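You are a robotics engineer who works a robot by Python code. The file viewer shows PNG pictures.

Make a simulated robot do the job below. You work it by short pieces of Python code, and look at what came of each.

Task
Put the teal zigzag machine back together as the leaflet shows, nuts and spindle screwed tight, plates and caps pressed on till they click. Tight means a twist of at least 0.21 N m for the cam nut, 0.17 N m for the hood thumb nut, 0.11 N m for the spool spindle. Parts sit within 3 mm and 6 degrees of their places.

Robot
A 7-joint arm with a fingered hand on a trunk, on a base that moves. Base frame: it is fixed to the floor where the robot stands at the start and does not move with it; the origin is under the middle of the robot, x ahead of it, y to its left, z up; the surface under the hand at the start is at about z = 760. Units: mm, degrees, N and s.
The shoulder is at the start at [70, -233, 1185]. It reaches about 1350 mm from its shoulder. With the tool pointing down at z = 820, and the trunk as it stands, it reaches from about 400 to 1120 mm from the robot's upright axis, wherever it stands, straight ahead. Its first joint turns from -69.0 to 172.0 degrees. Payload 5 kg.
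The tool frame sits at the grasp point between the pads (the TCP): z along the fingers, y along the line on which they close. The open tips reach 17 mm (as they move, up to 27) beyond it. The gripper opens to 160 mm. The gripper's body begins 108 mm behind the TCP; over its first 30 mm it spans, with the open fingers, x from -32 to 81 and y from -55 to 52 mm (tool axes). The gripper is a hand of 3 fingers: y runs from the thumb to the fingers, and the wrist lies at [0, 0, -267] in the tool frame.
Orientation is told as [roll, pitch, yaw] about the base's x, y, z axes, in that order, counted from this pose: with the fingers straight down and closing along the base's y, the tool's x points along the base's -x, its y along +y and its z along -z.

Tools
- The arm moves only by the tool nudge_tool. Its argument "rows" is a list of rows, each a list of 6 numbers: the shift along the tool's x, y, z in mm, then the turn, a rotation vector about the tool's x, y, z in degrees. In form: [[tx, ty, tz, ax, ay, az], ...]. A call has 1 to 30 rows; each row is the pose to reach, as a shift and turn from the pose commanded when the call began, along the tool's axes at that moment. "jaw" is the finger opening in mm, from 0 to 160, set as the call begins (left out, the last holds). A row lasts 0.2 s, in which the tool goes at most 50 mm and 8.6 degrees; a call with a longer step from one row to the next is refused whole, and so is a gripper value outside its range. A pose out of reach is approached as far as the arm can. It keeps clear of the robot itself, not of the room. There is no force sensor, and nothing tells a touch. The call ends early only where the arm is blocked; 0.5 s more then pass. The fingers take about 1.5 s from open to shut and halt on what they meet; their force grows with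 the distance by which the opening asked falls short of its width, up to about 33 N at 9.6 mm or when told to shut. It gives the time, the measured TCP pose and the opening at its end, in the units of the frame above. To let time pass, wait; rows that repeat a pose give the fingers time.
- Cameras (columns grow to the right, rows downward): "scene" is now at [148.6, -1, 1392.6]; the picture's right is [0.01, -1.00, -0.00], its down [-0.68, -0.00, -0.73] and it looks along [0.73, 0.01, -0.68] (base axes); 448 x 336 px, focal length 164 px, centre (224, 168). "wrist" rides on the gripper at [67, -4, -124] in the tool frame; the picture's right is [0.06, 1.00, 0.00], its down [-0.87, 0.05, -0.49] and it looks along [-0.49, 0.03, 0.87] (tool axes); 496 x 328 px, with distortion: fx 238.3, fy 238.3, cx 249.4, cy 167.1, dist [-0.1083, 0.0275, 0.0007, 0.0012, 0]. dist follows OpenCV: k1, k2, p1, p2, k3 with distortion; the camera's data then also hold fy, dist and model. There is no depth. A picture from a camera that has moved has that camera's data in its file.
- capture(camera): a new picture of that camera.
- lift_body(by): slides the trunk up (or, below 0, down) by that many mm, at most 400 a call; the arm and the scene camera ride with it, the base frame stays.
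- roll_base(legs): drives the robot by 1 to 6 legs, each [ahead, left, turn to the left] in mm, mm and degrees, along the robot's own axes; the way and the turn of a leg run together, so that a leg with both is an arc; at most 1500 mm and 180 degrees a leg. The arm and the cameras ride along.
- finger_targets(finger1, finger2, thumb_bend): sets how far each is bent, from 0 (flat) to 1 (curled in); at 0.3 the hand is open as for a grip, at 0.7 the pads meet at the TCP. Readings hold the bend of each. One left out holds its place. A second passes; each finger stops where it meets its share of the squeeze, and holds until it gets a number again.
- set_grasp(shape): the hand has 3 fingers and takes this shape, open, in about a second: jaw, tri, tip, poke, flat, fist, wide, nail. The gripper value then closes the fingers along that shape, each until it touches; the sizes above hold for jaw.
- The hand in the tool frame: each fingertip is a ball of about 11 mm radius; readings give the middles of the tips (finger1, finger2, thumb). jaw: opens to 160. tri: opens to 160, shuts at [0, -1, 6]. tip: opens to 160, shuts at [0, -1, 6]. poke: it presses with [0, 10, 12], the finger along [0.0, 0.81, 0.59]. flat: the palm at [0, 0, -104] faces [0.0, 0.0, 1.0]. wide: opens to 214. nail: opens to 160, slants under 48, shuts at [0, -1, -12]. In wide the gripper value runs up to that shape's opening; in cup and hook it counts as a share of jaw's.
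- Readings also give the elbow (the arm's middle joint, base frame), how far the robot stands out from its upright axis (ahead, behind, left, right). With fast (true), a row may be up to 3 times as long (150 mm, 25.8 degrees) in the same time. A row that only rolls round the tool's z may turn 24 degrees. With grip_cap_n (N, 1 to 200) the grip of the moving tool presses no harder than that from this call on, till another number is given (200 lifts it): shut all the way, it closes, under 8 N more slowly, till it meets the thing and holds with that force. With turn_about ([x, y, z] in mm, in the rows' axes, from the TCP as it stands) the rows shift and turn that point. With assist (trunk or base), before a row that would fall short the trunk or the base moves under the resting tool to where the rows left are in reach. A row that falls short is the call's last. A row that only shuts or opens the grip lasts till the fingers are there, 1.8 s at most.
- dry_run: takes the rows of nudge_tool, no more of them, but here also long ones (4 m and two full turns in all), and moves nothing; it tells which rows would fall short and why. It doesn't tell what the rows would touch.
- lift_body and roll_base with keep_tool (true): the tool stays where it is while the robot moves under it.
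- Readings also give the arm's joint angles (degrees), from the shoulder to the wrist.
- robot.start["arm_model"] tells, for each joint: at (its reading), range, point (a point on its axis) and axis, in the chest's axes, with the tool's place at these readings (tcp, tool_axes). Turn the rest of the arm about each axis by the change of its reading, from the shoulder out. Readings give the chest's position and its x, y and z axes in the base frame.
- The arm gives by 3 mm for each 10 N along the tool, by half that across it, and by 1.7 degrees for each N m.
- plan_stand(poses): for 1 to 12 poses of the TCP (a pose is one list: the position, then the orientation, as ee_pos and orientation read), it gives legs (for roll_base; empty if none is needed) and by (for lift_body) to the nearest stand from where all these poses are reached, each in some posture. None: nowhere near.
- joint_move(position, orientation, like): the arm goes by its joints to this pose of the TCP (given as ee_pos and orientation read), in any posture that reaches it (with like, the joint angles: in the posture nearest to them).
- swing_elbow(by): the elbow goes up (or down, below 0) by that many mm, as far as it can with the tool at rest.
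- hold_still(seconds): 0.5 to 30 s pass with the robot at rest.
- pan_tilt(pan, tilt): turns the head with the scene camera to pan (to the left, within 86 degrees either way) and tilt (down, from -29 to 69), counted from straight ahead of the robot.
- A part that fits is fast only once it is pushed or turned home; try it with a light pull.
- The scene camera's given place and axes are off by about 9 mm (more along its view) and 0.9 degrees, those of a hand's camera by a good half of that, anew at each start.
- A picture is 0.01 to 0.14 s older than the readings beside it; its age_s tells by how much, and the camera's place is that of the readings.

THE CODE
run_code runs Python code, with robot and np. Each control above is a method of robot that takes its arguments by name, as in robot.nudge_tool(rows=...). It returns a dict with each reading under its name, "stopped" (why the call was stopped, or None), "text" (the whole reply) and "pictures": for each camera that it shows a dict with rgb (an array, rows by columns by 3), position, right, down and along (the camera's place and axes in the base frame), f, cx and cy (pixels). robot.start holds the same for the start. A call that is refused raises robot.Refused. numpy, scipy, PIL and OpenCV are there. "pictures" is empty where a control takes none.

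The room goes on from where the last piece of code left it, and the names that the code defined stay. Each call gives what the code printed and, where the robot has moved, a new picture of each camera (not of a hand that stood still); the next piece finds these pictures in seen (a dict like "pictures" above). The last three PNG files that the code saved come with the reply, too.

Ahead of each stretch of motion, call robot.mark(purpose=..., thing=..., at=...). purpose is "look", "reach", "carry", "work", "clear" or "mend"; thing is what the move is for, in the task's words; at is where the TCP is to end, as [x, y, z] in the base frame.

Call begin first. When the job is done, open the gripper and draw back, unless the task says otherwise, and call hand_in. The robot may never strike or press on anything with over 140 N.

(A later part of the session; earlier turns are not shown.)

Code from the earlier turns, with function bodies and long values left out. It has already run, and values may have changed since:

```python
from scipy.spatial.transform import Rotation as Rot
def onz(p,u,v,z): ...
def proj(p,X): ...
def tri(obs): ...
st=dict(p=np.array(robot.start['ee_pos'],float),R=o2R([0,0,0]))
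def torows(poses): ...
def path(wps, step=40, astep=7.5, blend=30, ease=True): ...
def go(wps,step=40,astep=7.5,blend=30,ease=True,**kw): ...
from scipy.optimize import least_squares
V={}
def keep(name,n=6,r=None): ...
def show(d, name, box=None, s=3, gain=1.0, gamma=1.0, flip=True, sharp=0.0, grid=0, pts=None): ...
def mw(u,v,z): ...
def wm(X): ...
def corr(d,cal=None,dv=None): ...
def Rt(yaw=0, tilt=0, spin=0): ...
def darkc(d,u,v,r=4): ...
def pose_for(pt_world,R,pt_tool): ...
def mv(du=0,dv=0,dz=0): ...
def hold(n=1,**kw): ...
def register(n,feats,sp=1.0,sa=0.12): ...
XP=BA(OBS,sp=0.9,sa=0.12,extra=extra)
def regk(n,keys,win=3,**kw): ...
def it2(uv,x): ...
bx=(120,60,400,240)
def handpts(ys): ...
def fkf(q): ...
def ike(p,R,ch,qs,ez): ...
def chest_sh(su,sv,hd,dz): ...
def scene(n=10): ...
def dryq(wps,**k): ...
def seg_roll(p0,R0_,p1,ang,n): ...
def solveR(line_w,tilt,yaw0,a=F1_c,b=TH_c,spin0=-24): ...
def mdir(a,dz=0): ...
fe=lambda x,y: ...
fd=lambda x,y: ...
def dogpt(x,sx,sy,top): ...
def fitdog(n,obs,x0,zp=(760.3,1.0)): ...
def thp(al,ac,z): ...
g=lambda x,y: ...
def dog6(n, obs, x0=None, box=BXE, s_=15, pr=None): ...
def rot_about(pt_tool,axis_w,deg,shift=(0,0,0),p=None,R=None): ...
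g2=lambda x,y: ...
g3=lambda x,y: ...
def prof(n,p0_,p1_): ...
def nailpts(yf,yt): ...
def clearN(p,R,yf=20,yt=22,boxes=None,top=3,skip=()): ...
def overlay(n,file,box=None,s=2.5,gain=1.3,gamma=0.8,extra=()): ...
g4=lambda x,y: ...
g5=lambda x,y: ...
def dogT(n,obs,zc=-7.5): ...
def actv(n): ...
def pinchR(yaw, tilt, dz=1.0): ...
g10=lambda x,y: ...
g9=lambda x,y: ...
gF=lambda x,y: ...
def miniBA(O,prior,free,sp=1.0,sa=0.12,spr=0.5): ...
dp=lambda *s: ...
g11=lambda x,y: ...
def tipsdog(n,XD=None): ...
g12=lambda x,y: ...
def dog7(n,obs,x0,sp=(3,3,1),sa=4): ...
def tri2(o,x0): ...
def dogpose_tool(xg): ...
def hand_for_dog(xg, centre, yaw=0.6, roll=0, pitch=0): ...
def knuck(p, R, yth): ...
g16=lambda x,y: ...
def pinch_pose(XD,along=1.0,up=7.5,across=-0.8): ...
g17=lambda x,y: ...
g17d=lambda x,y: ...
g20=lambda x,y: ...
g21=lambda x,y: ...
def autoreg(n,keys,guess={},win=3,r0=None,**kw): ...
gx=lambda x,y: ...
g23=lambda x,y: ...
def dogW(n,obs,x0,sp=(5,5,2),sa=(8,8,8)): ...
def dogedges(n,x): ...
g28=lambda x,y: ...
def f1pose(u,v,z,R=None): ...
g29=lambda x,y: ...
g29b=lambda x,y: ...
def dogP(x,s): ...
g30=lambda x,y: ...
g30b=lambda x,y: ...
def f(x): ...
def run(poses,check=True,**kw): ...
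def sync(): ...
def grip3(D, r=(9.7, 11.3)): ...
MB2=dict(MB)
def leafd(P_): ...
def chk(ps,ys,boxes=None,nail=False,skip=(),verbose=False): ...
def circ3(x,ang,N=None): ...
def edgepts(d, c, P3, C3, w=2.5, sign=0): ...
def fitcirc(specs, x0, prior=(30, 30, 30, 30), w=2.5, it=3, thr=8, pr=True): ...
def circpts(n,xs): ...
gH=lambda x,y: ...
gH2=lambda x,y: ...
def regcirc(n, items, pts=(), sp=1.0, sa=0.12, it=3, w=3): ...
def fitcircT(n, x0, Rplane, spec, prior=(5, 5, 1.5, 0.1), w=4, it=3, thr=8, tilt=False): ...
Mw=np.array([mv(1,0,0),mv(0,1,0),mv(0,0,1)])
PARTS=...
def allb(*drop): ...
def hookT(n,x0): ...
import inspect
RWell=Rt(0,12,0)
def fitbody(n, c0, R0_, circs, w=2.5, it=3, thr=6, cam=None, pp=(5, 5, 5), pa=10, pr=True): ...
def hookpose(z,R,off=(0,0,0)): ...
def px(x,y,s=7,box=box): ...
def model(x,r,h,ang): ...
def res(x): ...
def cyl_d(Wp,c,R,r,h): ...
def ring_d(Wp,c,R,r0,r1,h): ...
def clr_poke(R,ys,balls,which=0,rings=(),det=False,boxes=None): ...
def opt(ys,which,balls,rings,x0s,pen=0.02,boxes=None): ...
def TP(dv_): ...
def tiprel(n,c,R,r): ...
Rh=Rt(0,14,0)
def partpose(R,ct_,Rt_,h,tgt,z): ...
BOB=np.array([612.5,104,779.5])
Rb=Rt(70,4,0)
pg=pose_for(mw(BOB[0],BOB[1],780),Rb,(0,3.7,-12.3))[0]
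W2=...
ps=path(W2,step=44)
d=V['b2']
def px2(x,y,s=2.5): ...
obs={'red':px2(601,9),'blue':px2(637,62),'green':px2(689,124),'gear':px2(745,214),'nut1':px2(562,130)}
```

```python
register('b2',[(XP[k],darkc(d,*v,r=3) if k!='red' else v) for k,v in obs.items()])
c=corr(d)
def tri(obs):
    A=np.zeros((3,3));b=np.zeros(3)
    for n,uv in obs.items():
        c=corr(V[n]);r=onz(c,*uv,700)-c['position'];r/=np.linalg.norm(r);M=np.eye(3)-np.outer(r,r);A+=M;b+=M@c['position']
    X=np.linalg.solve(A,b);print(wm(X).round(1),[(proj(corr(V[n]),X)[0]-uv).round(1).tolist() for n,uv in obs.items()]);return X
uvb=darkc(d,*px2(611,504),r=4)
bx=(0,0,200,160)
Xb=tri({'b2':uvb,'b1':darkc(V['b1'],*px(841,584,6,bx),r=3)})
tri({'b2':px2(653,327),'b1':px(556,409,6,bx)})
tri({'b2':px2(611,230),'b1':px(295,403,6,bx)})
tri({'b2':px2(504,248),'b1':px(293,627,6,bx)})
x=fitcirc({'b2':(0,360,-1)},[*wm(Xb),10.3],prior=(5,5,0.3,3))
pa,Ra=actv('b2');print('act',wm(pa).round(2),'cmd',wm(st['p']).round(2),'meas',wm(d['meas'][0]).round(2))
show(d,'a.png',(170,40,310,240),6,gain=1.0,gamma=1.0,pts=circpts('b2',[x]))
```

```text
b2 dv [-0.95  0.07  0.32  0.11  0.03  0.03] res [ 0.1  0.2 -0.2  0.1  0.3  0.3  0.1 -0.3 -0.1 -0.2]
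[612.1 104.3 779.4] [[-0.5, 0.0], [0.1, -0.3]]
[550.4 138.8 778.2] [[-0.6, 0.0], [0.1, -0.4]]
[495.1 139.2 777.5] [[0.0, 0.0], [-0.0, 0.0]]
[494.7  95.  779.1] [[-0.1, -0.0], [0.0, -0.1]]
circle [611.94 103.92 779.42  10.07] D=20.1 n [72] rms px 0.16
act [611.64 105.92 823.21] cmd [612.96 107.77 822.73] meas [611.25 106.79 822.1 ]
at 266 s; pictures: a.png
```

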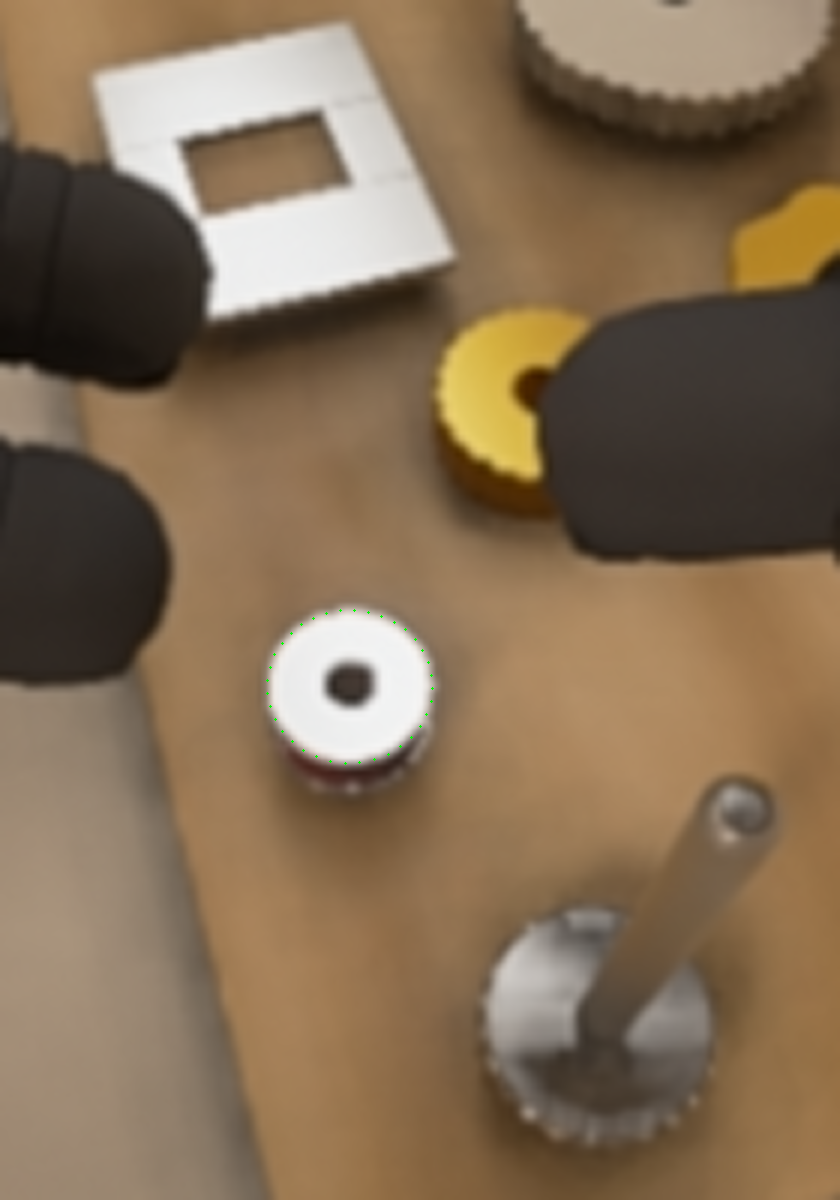

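```python
XP['bob']=mw(612,104,779.4);BOB=np.array([612,104,779.4])
OFF=st['p']-(0.6*pa+0.4*d['meas'][0])
pg=pose_for(mw(BOB[0],BOB[1],780),Rb,(0,3.7,-12.3))[0]
go([(pg+OFF+mv(0,0,20),Rb),(pg+OFF+mv(0,0,3),Rb)],step=20,blend=8,jaw=24)
keep('b3');d=V['b3'];RPb=Rb.T@Mw.T
# plane axes with e1 toward the thumb, e2 away from the camera
def planeT(R):
    up=R.T@np.array([0,0,1.]);e1=np.array([0,-1.,0]);e1-=up*(e1@up);e1/=np.linalg.norm(e1);return np.c_[e1,np.cross(up,e1),up]
BC=[(10.07,0,0,360,0),(2.9,0,0,360,1)]
bT,bR,pts=fitbody('b3',Rb.T@(mw(*BOB)-pg-mv(0,0,3)),planeT(Rb),BC,pp=(5,5,2),pa=0.3,w=5)
show(d,'a.png',(190,110,310,200),8,gain=1.2,gamma=0.8,pts=pts);print(d['tips'],wm(d['meas'][0]))
```

```text
t=267.7 pos=[769.5, -258.0, 771.5] ori=[0.0, -4.0, 84.1] w=23.5 stop=None err [-0.47  1.59  0.81] [-0.  -0.  -0.2]
b3 d [-1.67  1.67 -0.92  0.67  0.01] n [90, 36] res [0.02, -0.19] c [-1.35  5.37 -7.68] axis [-0.06 -0.   -1.  ]
[[ 15.3  23.7 -11.1]
 [-14.6  21.6 -11.6]
 [ -0.3 -23.3 -13.1]] [612.27 109.21 771.5 ]
at 268 s; pictures: scene, wrist, a.png
```

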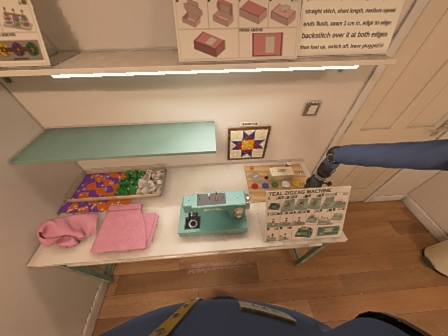

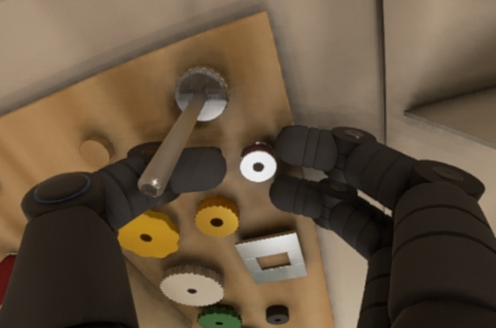

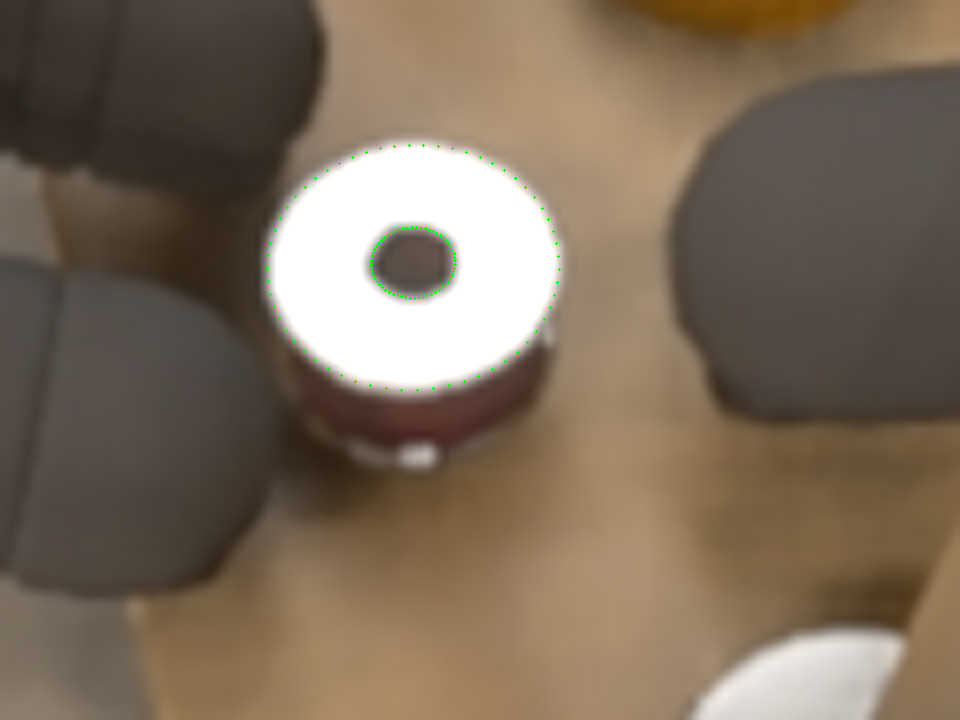

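```python
go([(st['p']+Rb@np.array([-1.0,1.2,0])+mv(0,0,-4.6),Rb)],step=4)
hold(1,jaw=0,grip_cap_n=6)
print(st['r']['fingertips'])
keep('b4');d=V['b4']
bT,bR,pts=fitbody('b4',np.array([0,3.7,-12]),planeT(Rb),BC,pp=(5,5,2),pa=2,w=5);tiprel('b4',bT,bR,10.07)
show(d,'a.png',(190,110,310,200),8,gain=1.2,gamma=0.8,pts=pts)
```

```text
t=268.7 pos=[769.7, -258.7, 767.2] ori=[0.0, -4.0, 84.1] w=24.2 stop=None err [ 0.82 -0.22  1.04] [-0.  -0.  -0.2]
t=269.8 pos=[768.9, -257.5, 765.7] ori=[0.0, -4.0, 84.1] w=11.7 stop=None err [ 0.02  0.98 -0.46] [-0.  -0.  -0.2]
[[15.1, 16.0, -13.1], [-15.1, 13.9, -11.8], [-0.4, -18.0, -14.4]]
b4 d [ 0.85  0.73 -0.44  1.6  -0.62] n [85, 36] res [0.09, -0.26] c [ -0.7    2.85 -11.51] axis [-0.04  0.01 -1.  ]
   tip radial 10.5 above top 1.1
   tip radial 8.1 above top 1.0
   tip radial 10.8 above top 2.6
at 270 s; pictures: scene, wrist, a.png
```

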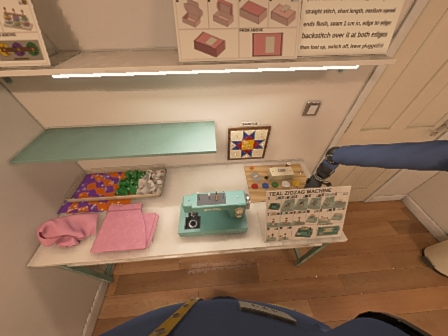

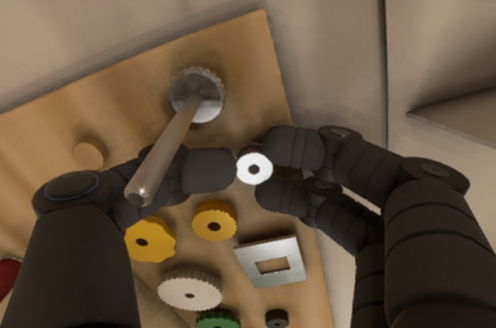

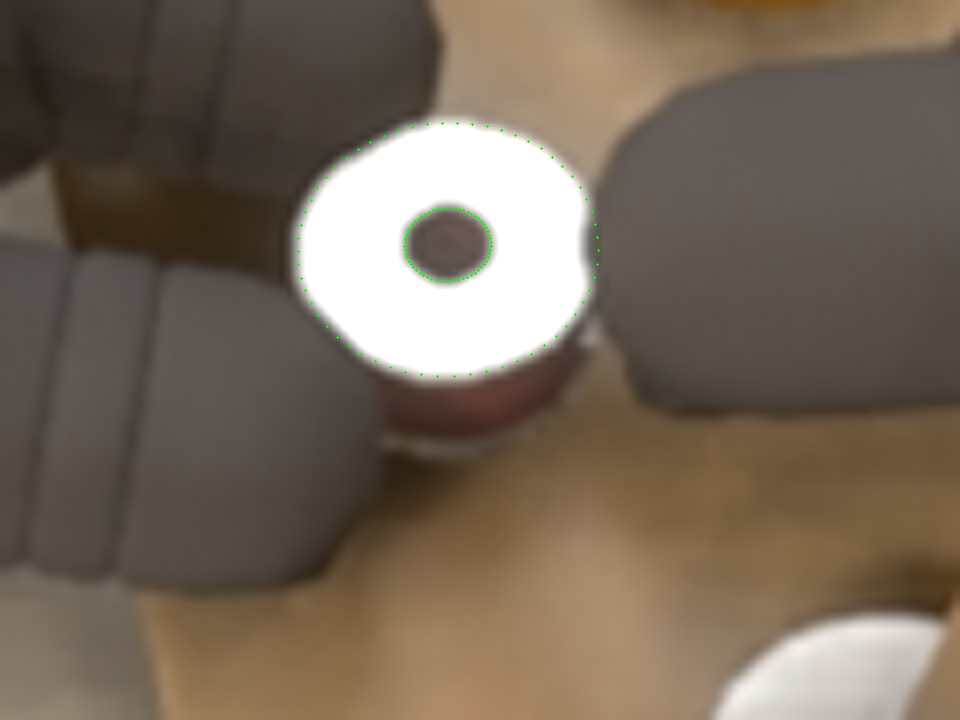

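```python
robot.mark(purpose='carry',thing='bobbin',at=list(mw(-96,-52,816)))
p0=st['p'].copy()
run([(p0+mv(0,0,z),Rb) for z in (4,11,20,30)])
keep('b5');d=V['b5']
bT,bR,pts=fitbody('b5',bT,bR,BC,pp=(5,5,2),pa=3,w=4);tiprel('b5',bT,bR,10.07)
show(d,'a.png',(190,110,310,200),8,gain=1.2,gamma=0.8,pts=pts);print(d['tips'])
```

```text
t=271.0 pos=[766.8, -259.9, 798.3] ori=[-0.1, -4.1, 84.0] w=9.7 stop=None err [-2.08 -1.42  2.14] [ 0.09 -0.11 -0.31]
b5 d [-0.92  0.63 -1.82  3.91 -2.33] n [69, 36] res [0.13, -0.31] c [-1.25  3.75 -9.66] axis [ 0.03  0.05 -1.  ]
   tip radial 10.0 above top 4.2
   tip radial 7.2 above top 2.4
   tip radial 10.5 above top 3.1
[[ 15.7  14.9 -12.8]
 [-15.4  13.7 -11.9]
 [  0.6 -16.6 -13.8]]
at 271 s; pictures: scene, wrist, a.png
```

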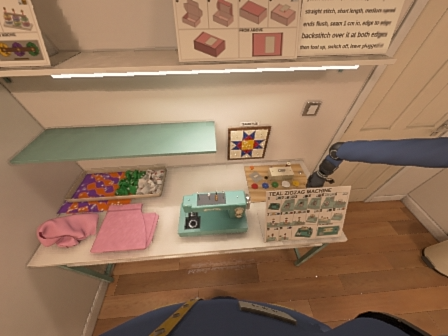

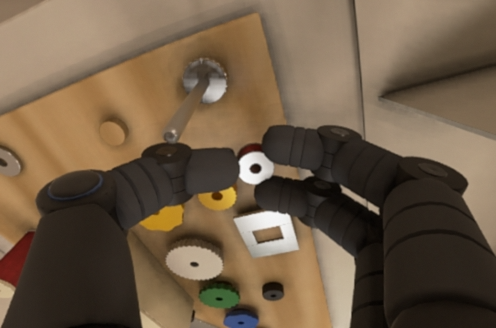

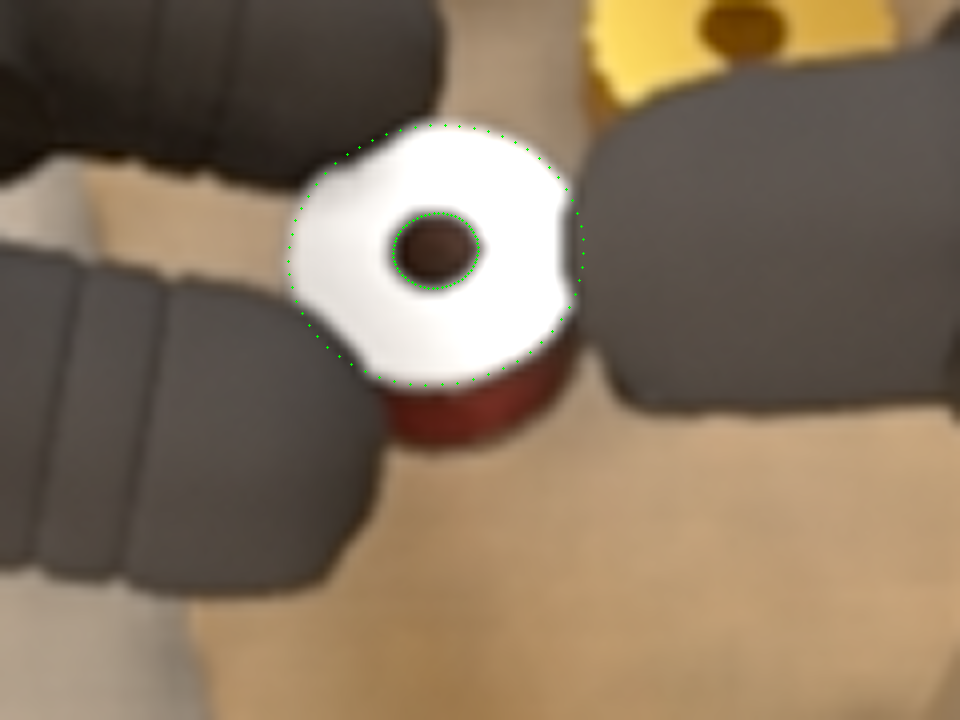

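```python
bT=np.array([0.2,3.4,-12.3]);Rh=Rt(0,13.5,0)
CIN=np.array([-98.7,-53.9,811.35])
pf=partpose(Rh,bT,np.diag([1.,-1,-1]),8,CIN,816);print(wm(pf))
for z in (819,817,816,815,814): print(z,clearN(pf+mv(0,0,z-816),Rh,15,17,boxes=allb(),top=4),clearN(pf+mv(0,0,z-816),Rh,21,23,boxes=MB2,top=2))
W1=[(mw(606,110,868),Rb),(mw(520,125,920),Rt(50,4,0)),(mw(325,135,975),Rt(20,6,0)),(mw(205,58,1020),RWell),(mw(180,-90,1015),RWell),(mw(-40,-120,925),Rh),(mw(-97,-76,870),Rh),(pf+mv(0,-3,12),Rh)]
ps=path(W1,step=40);chk(ps,(15,15,17),boxes=allb('bob'),nail=True)
run(ps);keep('b6');overlay('b6','a.png');print(st['r']['fingertips'])
```

```text
[-95.3 -52.7 816. ]
819 [(2.5, 'bedL', 'f11'), (2.8, 'bedR', 'th0'), (3.6, 'ledR', 'th0'), (3.9, 'ledL', 'f11')] [(1.1, 'bedR', 'th0'), (1.5, 'bedL', 'f11')]
817 [(0.7, 'bedL', 'f11'), (0.9, 'bedR', 'th0'), (1.7, 'ledR', 'th0'), (1.9, 'ledL', 'f11')] [(-0.8, 'bedR', 'th0'), (-0.5, 'bedL', 'f11')]
816 [(-0.2, 'bedL', 'f11'), (-0.0, 'bedR', 'th0'), (0.7, 'ledR', 'th0'), (0.9, 'ledL', 'f11')] [(-1.8, 'bedR', 'th0'), (-1.5, 'bedL', 'f11')]
815 [(-1.1, 'bedL', 'f11'), (-0.9, 'bedR', 'th0'), (-0.2, 'ledR', 'th0'), (-0.1, 'ledL', 'f11')] [(-2.7, 'bedR', 'th0'), (-2.5, 'bedL', 'f11')]
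814 [(-1.9, 'bedL', 'f11'), (-1.8, 'bedR', 'th0'), (-1.2, 'ledR', 'th0'), (-1.1, 'ledL', 'f11')] [(-3.7, 'bedR', 'th0'), (-3.5, 'bedL', 'f11')]
28 rows [(8.9, 'arm', 'palm', 27), (11.1, 'ledF', 'f10', 27), (11.2, 'bedL', 'f11', 27), (11.5, 'bedR', 'th0', 27), (12.2, 'ledR', 'th0', 27), (12.7, 'bedF', 'f10', 27), (12.9, 'ledL', 'f11', 27)]
t=277.6 pos=[435.3, 388.2, 827.2] ori=[0.0, -13.5, 14.2] w=8.7 stop=None err [ 0.37  1.28 -0.8 ] [ 0.   0.  -0.1]
[[14.5, 14.7, -13.3], [-14.9, 13.6, -10.9], [0.0, -16.8, -13.0]]
at 278 s; pictures: scene, wrist, a.png
```

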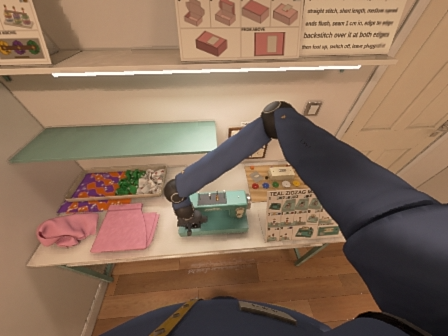

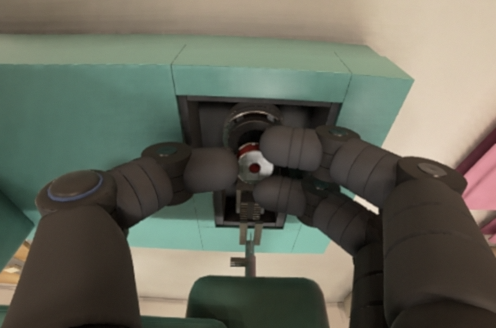

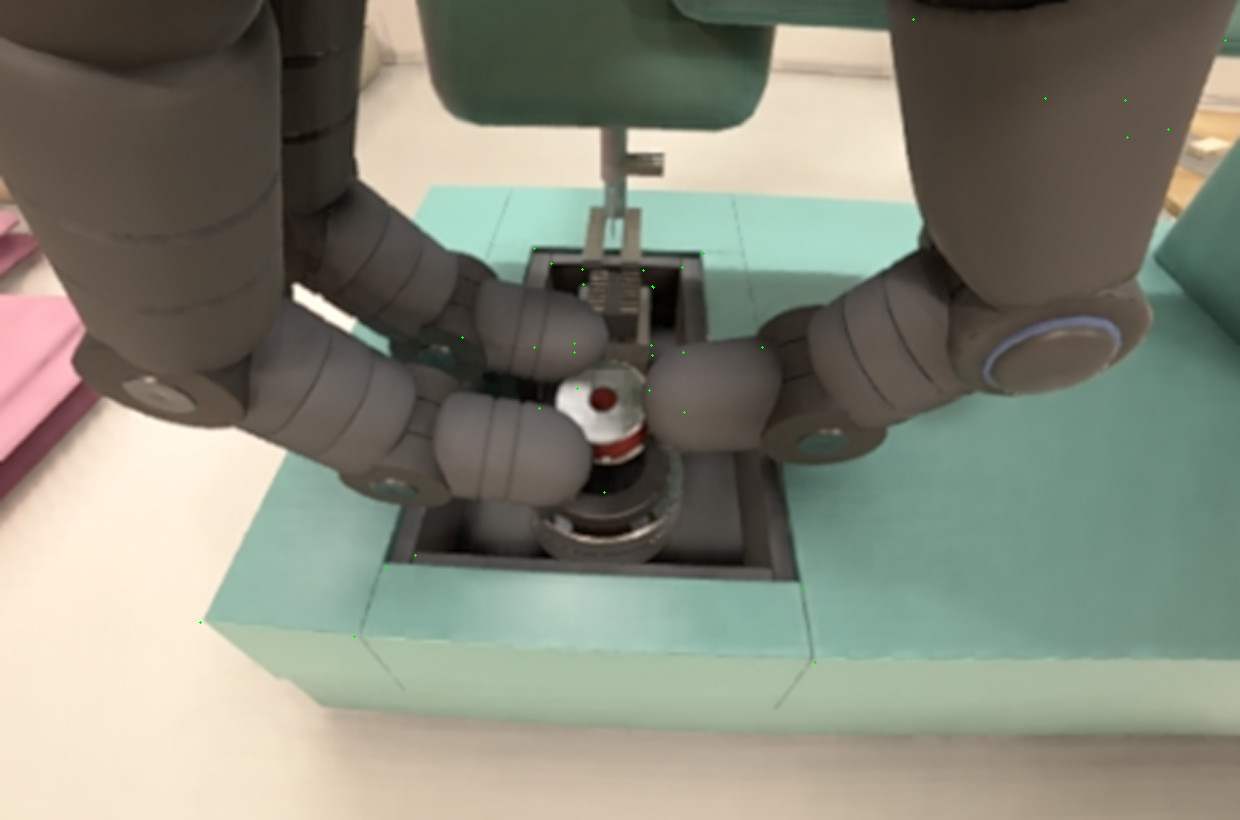

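```python
regk('b6',['wFL','wFR','nBR','seamR','bedFL','lBL'])
d=V['b6'];pa,Ra=actv('b6');print('act',wm(pa).round(2),'cmd',wm(st['p']).round(2),'meas',wm(d['meas'][0]).round(2))
BC2=[(10.07,0,50,105,0),(10.07,0,160,200,-1),(10.07,0,255,320,-1),(2.7,0,0,360,1),(10.07,-11,250,315,-1)]
R0b=planeT(Rt(0,2,0))
b6,R6,pts=fitbody('b6',bT,R0b,BC2,pp=(3,3,1.5),pa=8,w=3);tiprel('b6',b6,R6,10.07)
print('top',wm(pa+Ra@b6).round(2),'bottom',wm(pa+Ra@(b6-11*R6[:,2])).round(2),'axis',(Mw@Ra@R6[:,2]).round(3))
hk=circpts('b6',[[*CIN,16.85],[*CIN,10.85]])
show(d,'a.png',(215,105,295,195),12,gain=1.5,gamma=0.8,pts=np.vstack([pts,hk]))
```

```text
b6 dv [-0.31 -0.73  0.28 -0.01  0.14  0.04] res [-0.7 -0.2  0.3 -0.5 -0.3  0.  -1.1  2.7  0.9  0.3  2.7 -4.9]
act [-94.82 -55.24 826.91] cmd [-95.3 -55.7 828. ] meas [-96.45 -55.02 827.2 ]
b6 d [ 0.54 -1.13  1.3   2.81 -3.41] n [11, 10, 17, 36, 16] res [0.09, 0.15, 0.02, -0.59, 0.0] c [  1.28   2.86 -13.64] axis [ 0.01  0.06 -1.  ]
   tip radial 7.7 above top 0.6
   tip radial 9.4 above top -2.3
   tip radial 9.6 above top -1.8
top [-97.67 -59.6  839.9 ] bottom [-97.02 -56.94 829.25] axis [-0.06 -0.24  0.97]
at 278 s; pictures: a.png
```

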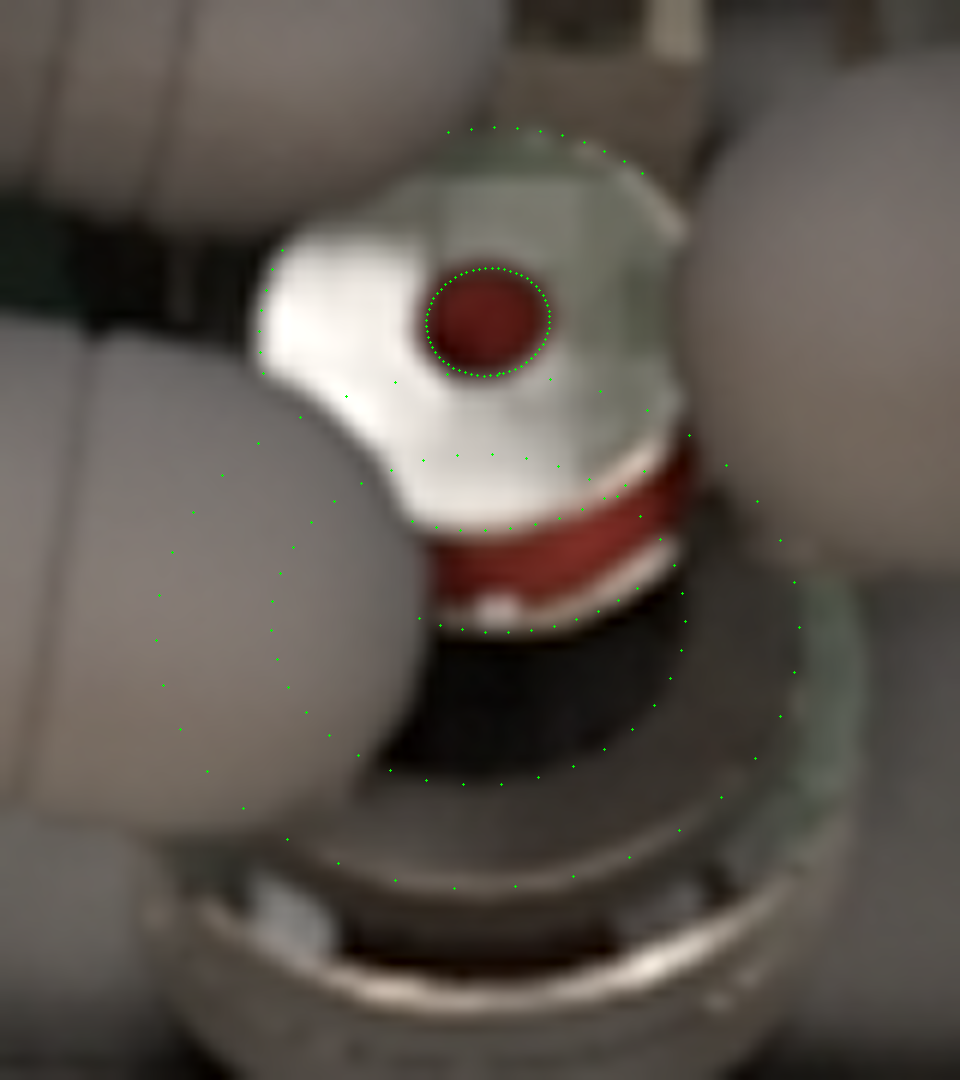

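```python
p0=st['p'].copy();Rh2=Rt(0,12.8,0);pf=p0+mv(-1.7,2.1,-9.7)
run([(p0+mv(-1.1,1.4,-3),Rt(0,13.2,0)),(p0+mv(-1.7,2.1,-7.3),Rh2),(pf,Rh2)])
keep('b7');regk('b7',['wFL','wFR','nBR','bedFL','seamR'])
d=V['b7'];pa,Ra=actv('b7');print('act',wm(pa).round(2),'cmd',wm(st['p']).round(2),'meas',wm(d['meas'][0]).round(2))
BC2[3]=(3.0,0,0,360,1)
b7,R7,pts=fitbody('b7',b6+np.array([-1.1,0,1.9]),R6,BC2,pp=(3,3,0.3),pa=4,w=2.5);tiprel('b7',b7,R7,10.07)
print('top',wm(pa+Ra@b7).round(2),'bottom',wm(pa+Ra@(b7-11*R7[:,2])).round(2),'axis',(Mw@Ra@R7[:,2]).round(3))
hk=circpts('b7',[[*CIN,16.85],[*CIN,10.85]])
show(d,'a.png',(215,105,295,195),12,gain=1.5,gamma=0.8,pts=np.vstack([pts,hk]))
```

```text
t=278.5 pos=[437.0, 390.1, 819.0] ori=[0.1, -12.7, 14.2] w=8.8 stop=None err [0.46 1.02 0.7 ] [ 0.07  0.12 -0.08]
b7 dv [-0.48 -1.29  0.52  0.03  0.09 -0.05] res [-0.5 -0.3  0.2 -0.7 -0.2 -0.2  1.4  0.3 -0.2  1.5]
act [-96.89 -53.45 817.6 ] cmd [-97.  -53.6 818.3] meas [-97.87 -52.91 819.  ]
b7 d [-0.41 -0.44  0.27  1.46 -2.03] n [14, 10, 17, 36, 15] res [0.09, 0.21, -0.13, -0.18, -0.1] c [  0.63   3.29 -11.98] axis [ 0.04  0.1  -0.99]
   tip radial 7.7 above top 2.9
   tip radial 8.9 above top 0.2
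   tip radial 10.0 above top -0.9
top [-100.17  -56.69  829.15] bottom [-99.13 -53.86 818.57] axis [-0.09 -0.26  0.96]
at 279 s; pictures: scene, wrist, a.png
```

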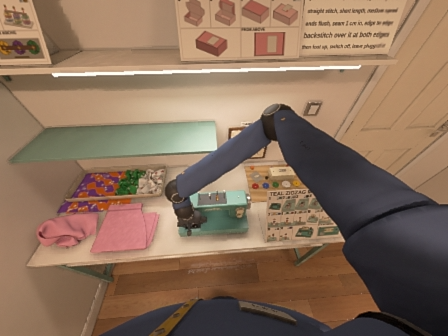

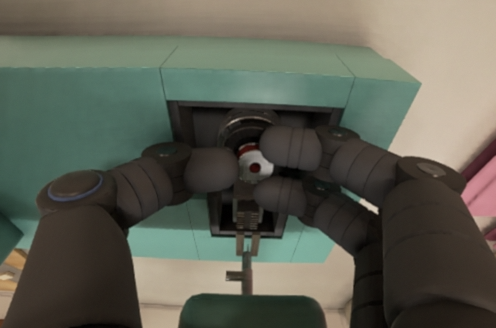

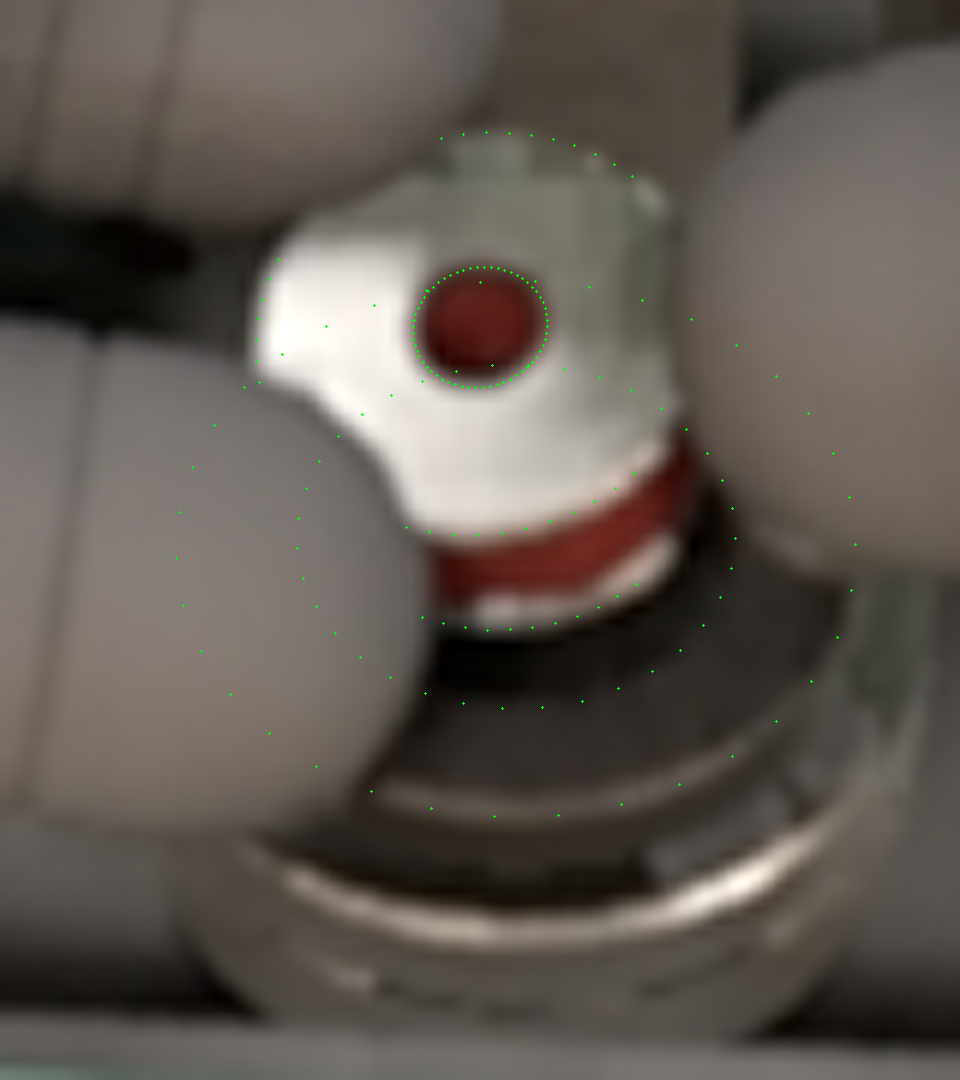

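```python
go([(st['p']+mv(0.5,0.6,-0.6),None)])
hold(1,jaw=23)
keep('b8');d=V['b8'];regk('b8',['wFL','wFR','nBR','bedFL']);print(d['tips'])
hk=circpts('b8',[[*CIN,16.85],[CIN[0],CIN[1],814,10.07]])
show(d,'a.png',(205,100,295,190),11,gain=1.8,gamma=0.8,pts=hk)
```

```text
t=278.9 pos=[437.5, 389.4, 818.7] ori=[0.1, -12.7, 14.2] w=8.8 stop=None err [0.25 0.65 1.  ] [ 0.07  0.12 -0.08]
t=280.1 pos=[437.5, 389.4, 818.7] ori=[0.1, -12.7, 14.2] w=20.8 stop=None err [0.25 0.65 1.  ] [ 0.07  0.12 -0.08]
b8 dv [ 1.06 -0.7   0.45  0.04  0.02 -0.12] res [-1.4 -0.2  0.  -0.1 -0.  -0.1  0.4  0.5]
[[ 13.3  22.8 -12.6]
 [-15.3  21.2 -10.7]
 [  0.  -23.8 -13.4]]
at 280 s; pictures: scene, wrist, a.png
```

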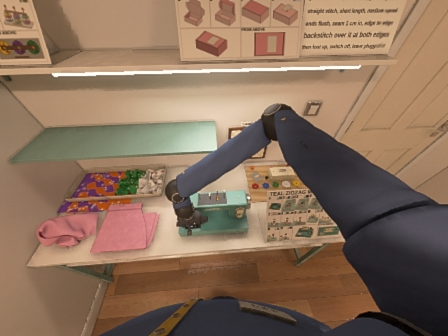

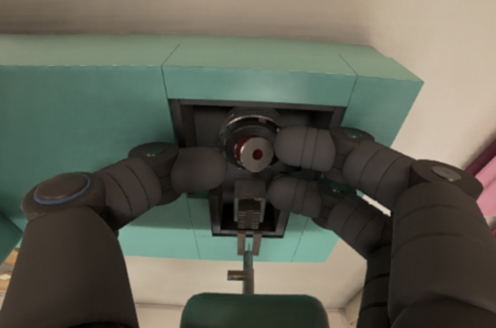

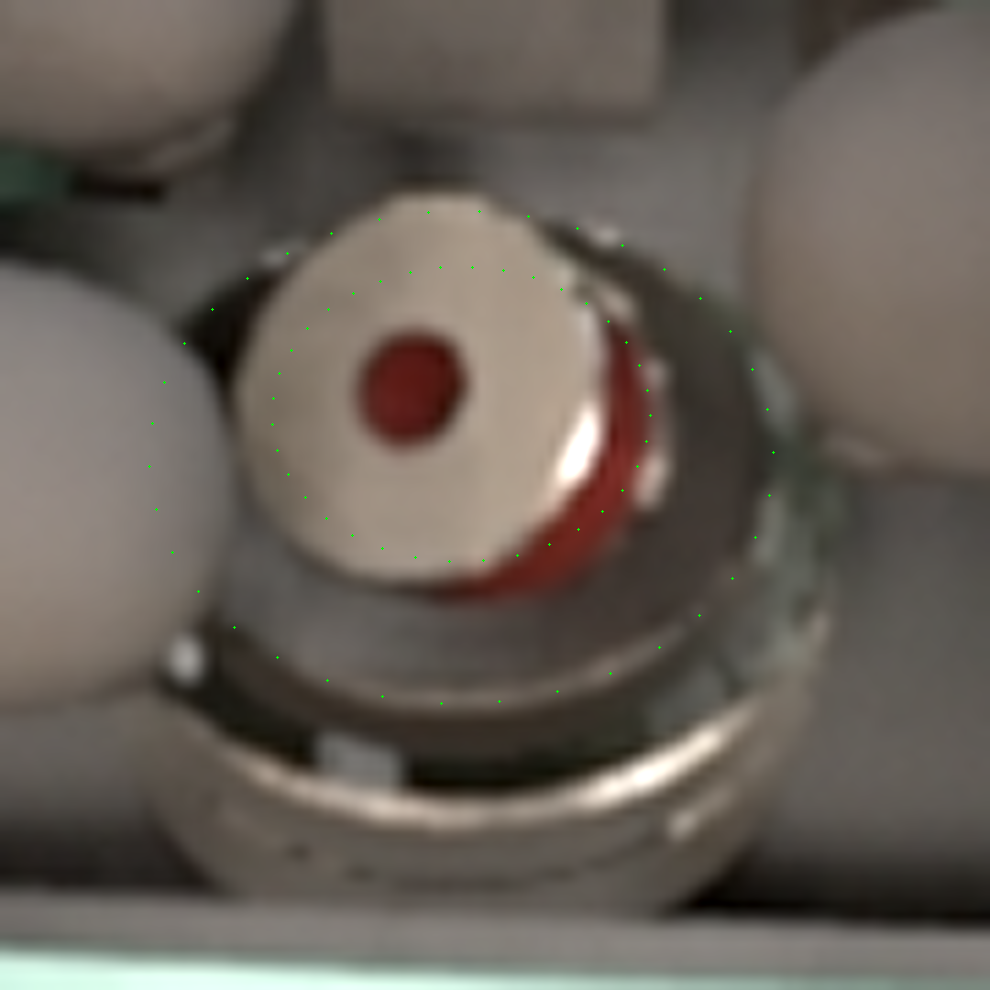

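```python
d=V['b8'];c=corr(d);pa,Ra=actv('b8');bx=(205,100,295,190)
outer=[px(*q,11,bx) for q in [(440,190),(340,235),(270,305),(236,400),(262,505),(330,563),(410,585),(490,565),(570,500),(606,400),(585,290),(520,215)]]
low=[px(*q,11,bx) for q in [(625,300),(665,380),(670,450),(650,505)]]
hole=px(412,388,11,bx)
def res(x):
    cc=proj(c,model(x,10.07,0,np.arange(0,360,0.5)));c2=proj(c,model(x,10.07,-11,np.arange(0,360,0.5)))
    return np.r_[[np.linalg.norm(cc-o,axis=1).min() for o in outer],[np.linalg.norm(c2-o,axis=1).min() for o in low],2*(proj(c,model(x,0,0,np.zeros(1)))[0]-hole)]
s_=least_squares(res,[-101,-57,819,20,-20]);x=s_.x;print(x.round(2),s_.fun.round(1))
Rm=Rot.from_rotvec([x[3],x[4],0],degrees=True).as_matrix();ax=Rm[:,2];print('axis',ax.round(2),'tilt',np.degrees(np.arccos(ax[2])).round(1),'bottom',(x[:3]-11*ax).round(1))
pts=np.vstack([proj(c,model(x,10.07,h,np.arange(0,360,8))) for h in (0,-11)])
show(d,'a.png',bx,11,gain=1.8,gamma=0.8,pts=pts)
for t in d['tips']: print(wm(pa+Ra@t).round(1))
BOBx=x.copy()
```

```text
[-100.72  -57.82  820.25   25.8   -20.73] [ 0.6  0.7  0.4  0.1  0.   0.5  0.1  0.1  0.5  0.3  0.1  0.3  0.1  0.2  0.1  0.2 -0.7  0. ]
axis [-0.34 -0.43  0.84] tilt 33.1 bottom [-97.  -53.1 811. ]
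[-119.1  -68.6  827.2]
[-117.4  -40.3  831.7]
[-72.4 -56.  830.8]
at 280 s; pictures: a.png
```

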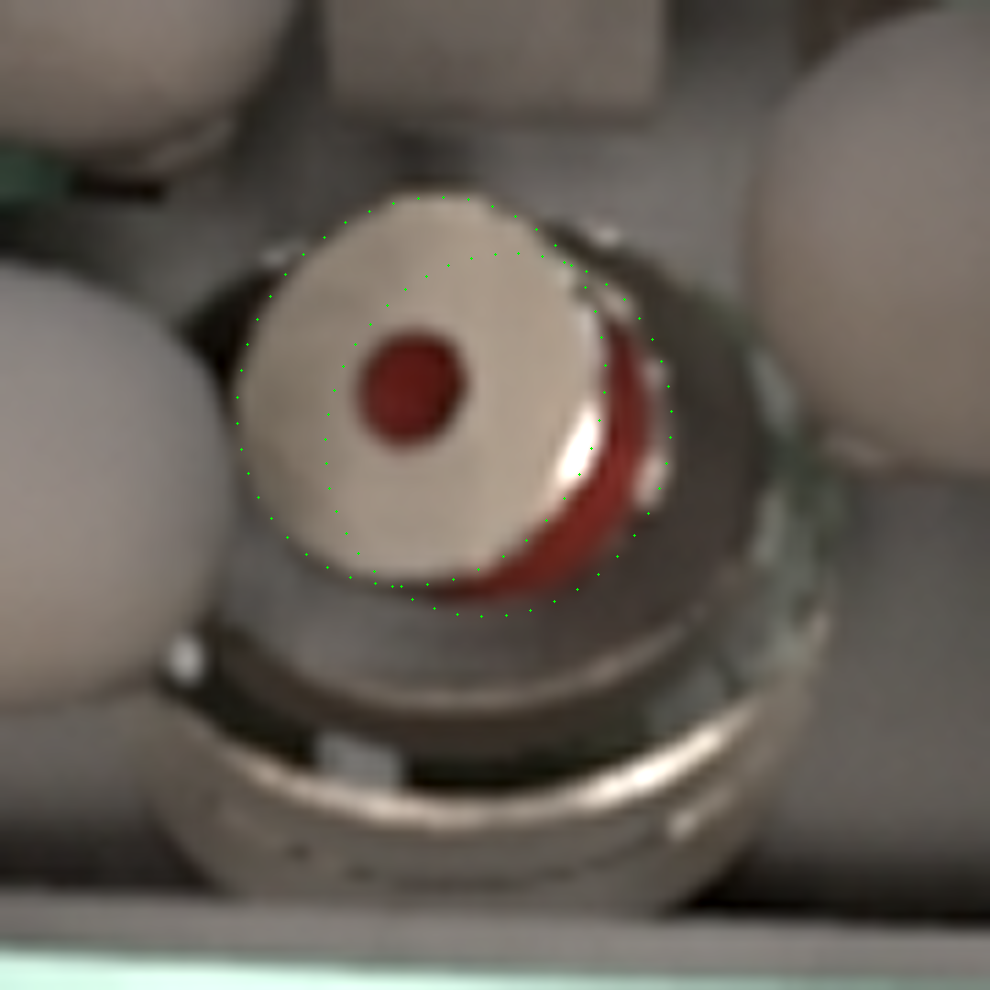

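```python
f1T=np.array([14.5,22.0,-12.3])
def Rroll(tilt,roll,yaw=0): return Rot.from_rotvec(mv(0,-roll,0),degrees=True).as_matrix()@Rt(yaw,tilt,0)
for tilt,roll in ((22,3),(24,4),(26,4),(26,7)):
    R=Rroll(tilt,roll)
    print(tilt,roll,[clearN(pose_for(mw(*b),R,f1T)[0],R,22,23.5,boxes=MB2,top=3) for b in ((-98,-54.5,829.5),(-98,-54,824))])
```

```text
22 3 [[(3.4, 'bedR', 'th0'), (5.4, 'head', 'f21'), (6.1, 'ledR', 'th0')], [(-2.1, 'bedR', 'th0'), (0.7, 'ledR', 'th0'), (4.1, 'ledL', 'f11')]]
24 4 [[(4.7, 'bedR', 'th0'), (6.6, 'head', 'f21'), (7.3, 'ledR', 'th0')], [(-0.8, 'bedR', 'th0'), (1.9, 'ledR', 'th0'), (3.7, 'ledL', 'f11')]]
26 4 [[(5.1, 'bedR', 'th0'), (7.2, 'head', 'f21'), (7.5, 'ledL', 'f11')], [(-0.4, 'bedR', 'th0'), (2.3, 'ledR', 'th0'), (3.6, 'ledL', 'f11')]]
26 7 [[(6.3, 'ledL', 'f11'), (7.5, 'bedR', 'th0'), (8.7, 'bedL', 'f11')], [(2.0, 'bedR', 'th0'), (2.6, 'ledL', 'f11'), (4.5, 'ledR', 'th0')]]
at 280 s; pictures: none, as the robot has not moved
```

```python
RF=Rroll(26,7);OFF=st['p']-pa;print(Mw@OFF)
def FP(b,R=None): R=RF if R is None else R;return (pose_for(mw(*b),R,f1T)[0]+OFF,R)
robot.mark(purpose='mend',thing='bobbin',at=list(FP((-98,-54,824.5))[0]))
ps=path([(st['p']+mv(0,-2,9),None),FP((-103.5,-61.5,839))],step=12,astep=5,blend=5)
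chk(ps,(22,22,23.5),boxes=MB2,nail=True)
for p,R in ps: print([wm(p-OFF+R@t).round(1).tolist() for t in d['tips']])
run(ps);keep('b9');regk('b9',['wFL','wFR','bedFL','seamR'])
d=V['b9'];pa,Ra=actv('b9');print([wm(pa+Ra@t).round(1).tolist() for t in d['tips']],d['tips'])
c=corr(d);pts=np.vstack([proj(c,model(BOBx,10.07,h,np.arange(0,360,8))) for h in (0,-11)])
show(d,'a.png',(200,80,330,200),8,gain=1.8,gamma=0.8,pts=pts)
```

```text
[-0.23 -0.03 -0.1 ]
5 rows [(5.7, 'bedR', 'th0', 0), (6.1, 'arm', 'palm', 0), (6.1, 'bedL', 'f10', 0), (6.5, 'ledR', 'th0', 0), (6.9, 'ledL', 'f10', 0), (9.0, 'ledF', 'f10', 0), (9.8, 'head', 'f21', 4)]
[[-119.0, -70.0, 833.0], [-117.4, -41.7, 837.4], [-72.4, -57.2, 836.7]]
[[-115.9, -68.6, 837.0], [-114.6, -40.6, 842.9], [-69.5, -55.9, 842.6]]
[[-111.5, -65.6, 838.1], [-110.5, -38.0, 846.0], [-65.3, -53.2, 846.3]]
[[-106.9, -62.4, 839.1], [-106.4, -35.4, 849.0], [-61.2, -50.4, 849.9]]
[[-104.4, -60.6, 839.7], [-104.1, -34.0, 850.6], [-58.9, -48.9, 851.9]]
t=281.6 pos=[451.2, 377.2, 836.8] ori=[-7.7, -25.7, 17.6] w=21.0 stop=None err [ 0.62  0.71 -0.12] [ 0.04  0.11 -0.07]
b9 dv [ 0.38 -1.1   1.14  0.02  0.02 -0.01] res [-0.9 -1.  -0.  -0.6  0.5  0.5  0.   1.1]
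[[-104.4, -59.5, 838.7], [-104.1, -32.9, 849.5], [-58.9, -48.0, 850.7]] [[ 13.3  22.8 -12.6]
 [-15.3  21.2 -10.7]
 [  0.  -23.8 -13.4]]
at 282 s; pictures: scene, wrist, a.png
```

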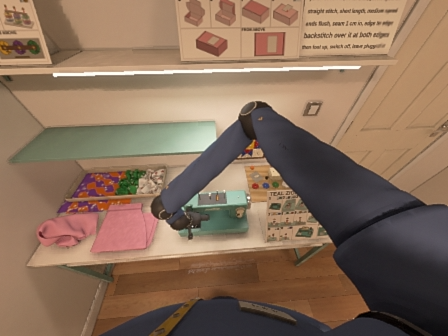

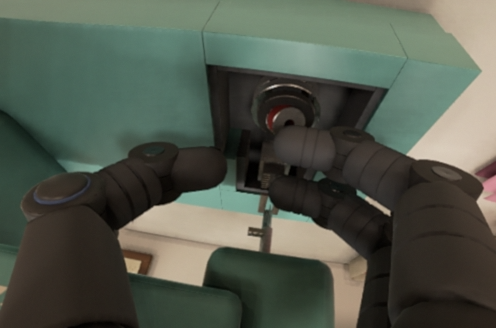

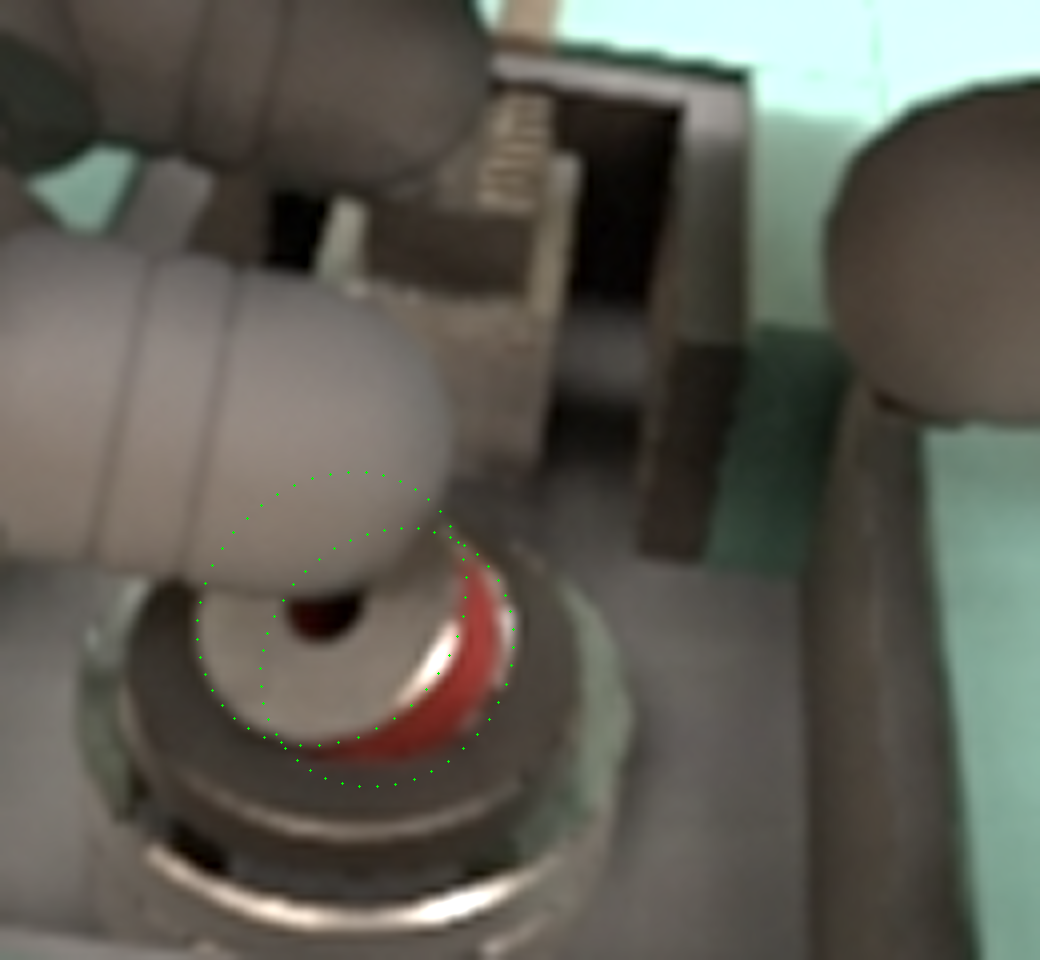

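```python
OFF=st['p']-pa;print(Mw@OFF)
run([FP(b) for b in [(-102.6,-60,835),(-101.6,-58.8,832.3),(-100.6,-57.6,830.9),(-99.4,-56,830.1),(-98.2,-54.5,829.4)]])
keep('b10');regk('b10',['wFL','wFR','bedFL','seamR'])
d=V['b10'];pa,Ra=actv('b10');print([wm(pa+Ra@t).round(1).tolist() for t in d['tips']],d['tips'])
c=corr(d);pts=np.vstack([proj(c,model(BOBx,10.07,h,np.arange(0,360,8))) for h in (0,)]+[circpts('b10',[[CIN[0],CIN[1],814.3,10.07]])])
show(d,'a.png',(235,80,335,170),10,gain=1.8,gamma=0.8,pts=pts)
```

```text
[-0.25 -1.02  1.03]
t=282.8 pos=[458.3, 373.5, 826.8] ori=[-7.8, -25.7, 17.6] w=21.1 stop=None err [ 0.58  0.65 -1.65] [-0.05  0.08 -0.11]
Traceback (most recent call last):
  File "code260", line 4, in <module>
    keep('b10');regk('b10',['wFL','wFR','bedFL','seamR'])
                ~~~~^^^^^^^^^^^^^^^^^^^^^^^^^^^^^^^^^^^^^
  File "code48", line 11, in regk
    F.append((XP[k],darkc(d,*uv,r=7) if k in('spool','hoodL2','washer') else corner(d,corner(d,uv,6),win)))
                                                                                      ~~~~~~^^^^^^^^
  File "code43", line 4, in corner
    return cv2.cornerSubPix(g,np.array([[uv]],np.float32),(win,win),(-1,-1),(3,40,0.001))[0,0].astype(float)
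           ~~~~~~~~~~~~~~~~^^^^^^^^^^^^^^^^^^^^^^^^^^^^^^^^^^^^^^^^^^^^^^^^^^^^^^^^^^^^^^
cv2.error: OpenCV(4.12.0) /io/opencv/modules/imgproc/src/cornersubpix.cpp:99: error: (-215:Assertion failed) Rect(0, 0, src.cols, src.rows).contains(cT) in function 'cornerSubPix'
at 283 s; pictures: scene, wrist
```

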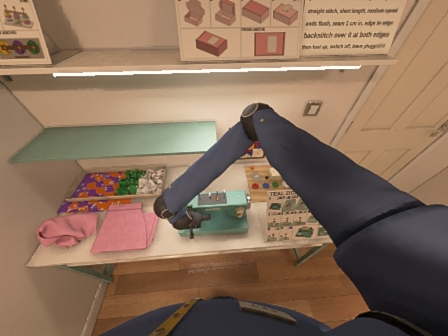

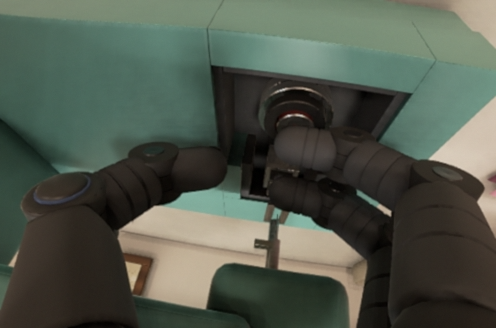

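```python
regk('b10',['wFL','wFR','seamR','lFLb'])
d=V['b10'];pa,Ra=actv('b10');print([wm(pa+Ra@t).round(1).tolist() for t in d['tips']],d['tips'])
c=corr(d);pts=np.vstack([circpts('b10',[[CIN[0],CIN[1],814.3,10.07]])])
show(d,'a.png',(245,75,345,155),11,gain=1.8,gamma=0.8,pts=pts)
```

```text
b10 dv [ 0.58 -0.44 -0.76 -0.01 -0.03  0.14] res [-0.1 -0.3  0.1 -0.7 -0.2  1.2  0.6  0.4]
[[-99.2, -53.6, 829.0], [-98.9, -27.0, 839.8], [-53.8, -41.9, 841.2]] [[ 13.3  22.8 -12.6]
 [-15.3  21.2 -10.7]
 [  0.  -23.8 -13.4]]
at 283 s; pictures: a.png
```

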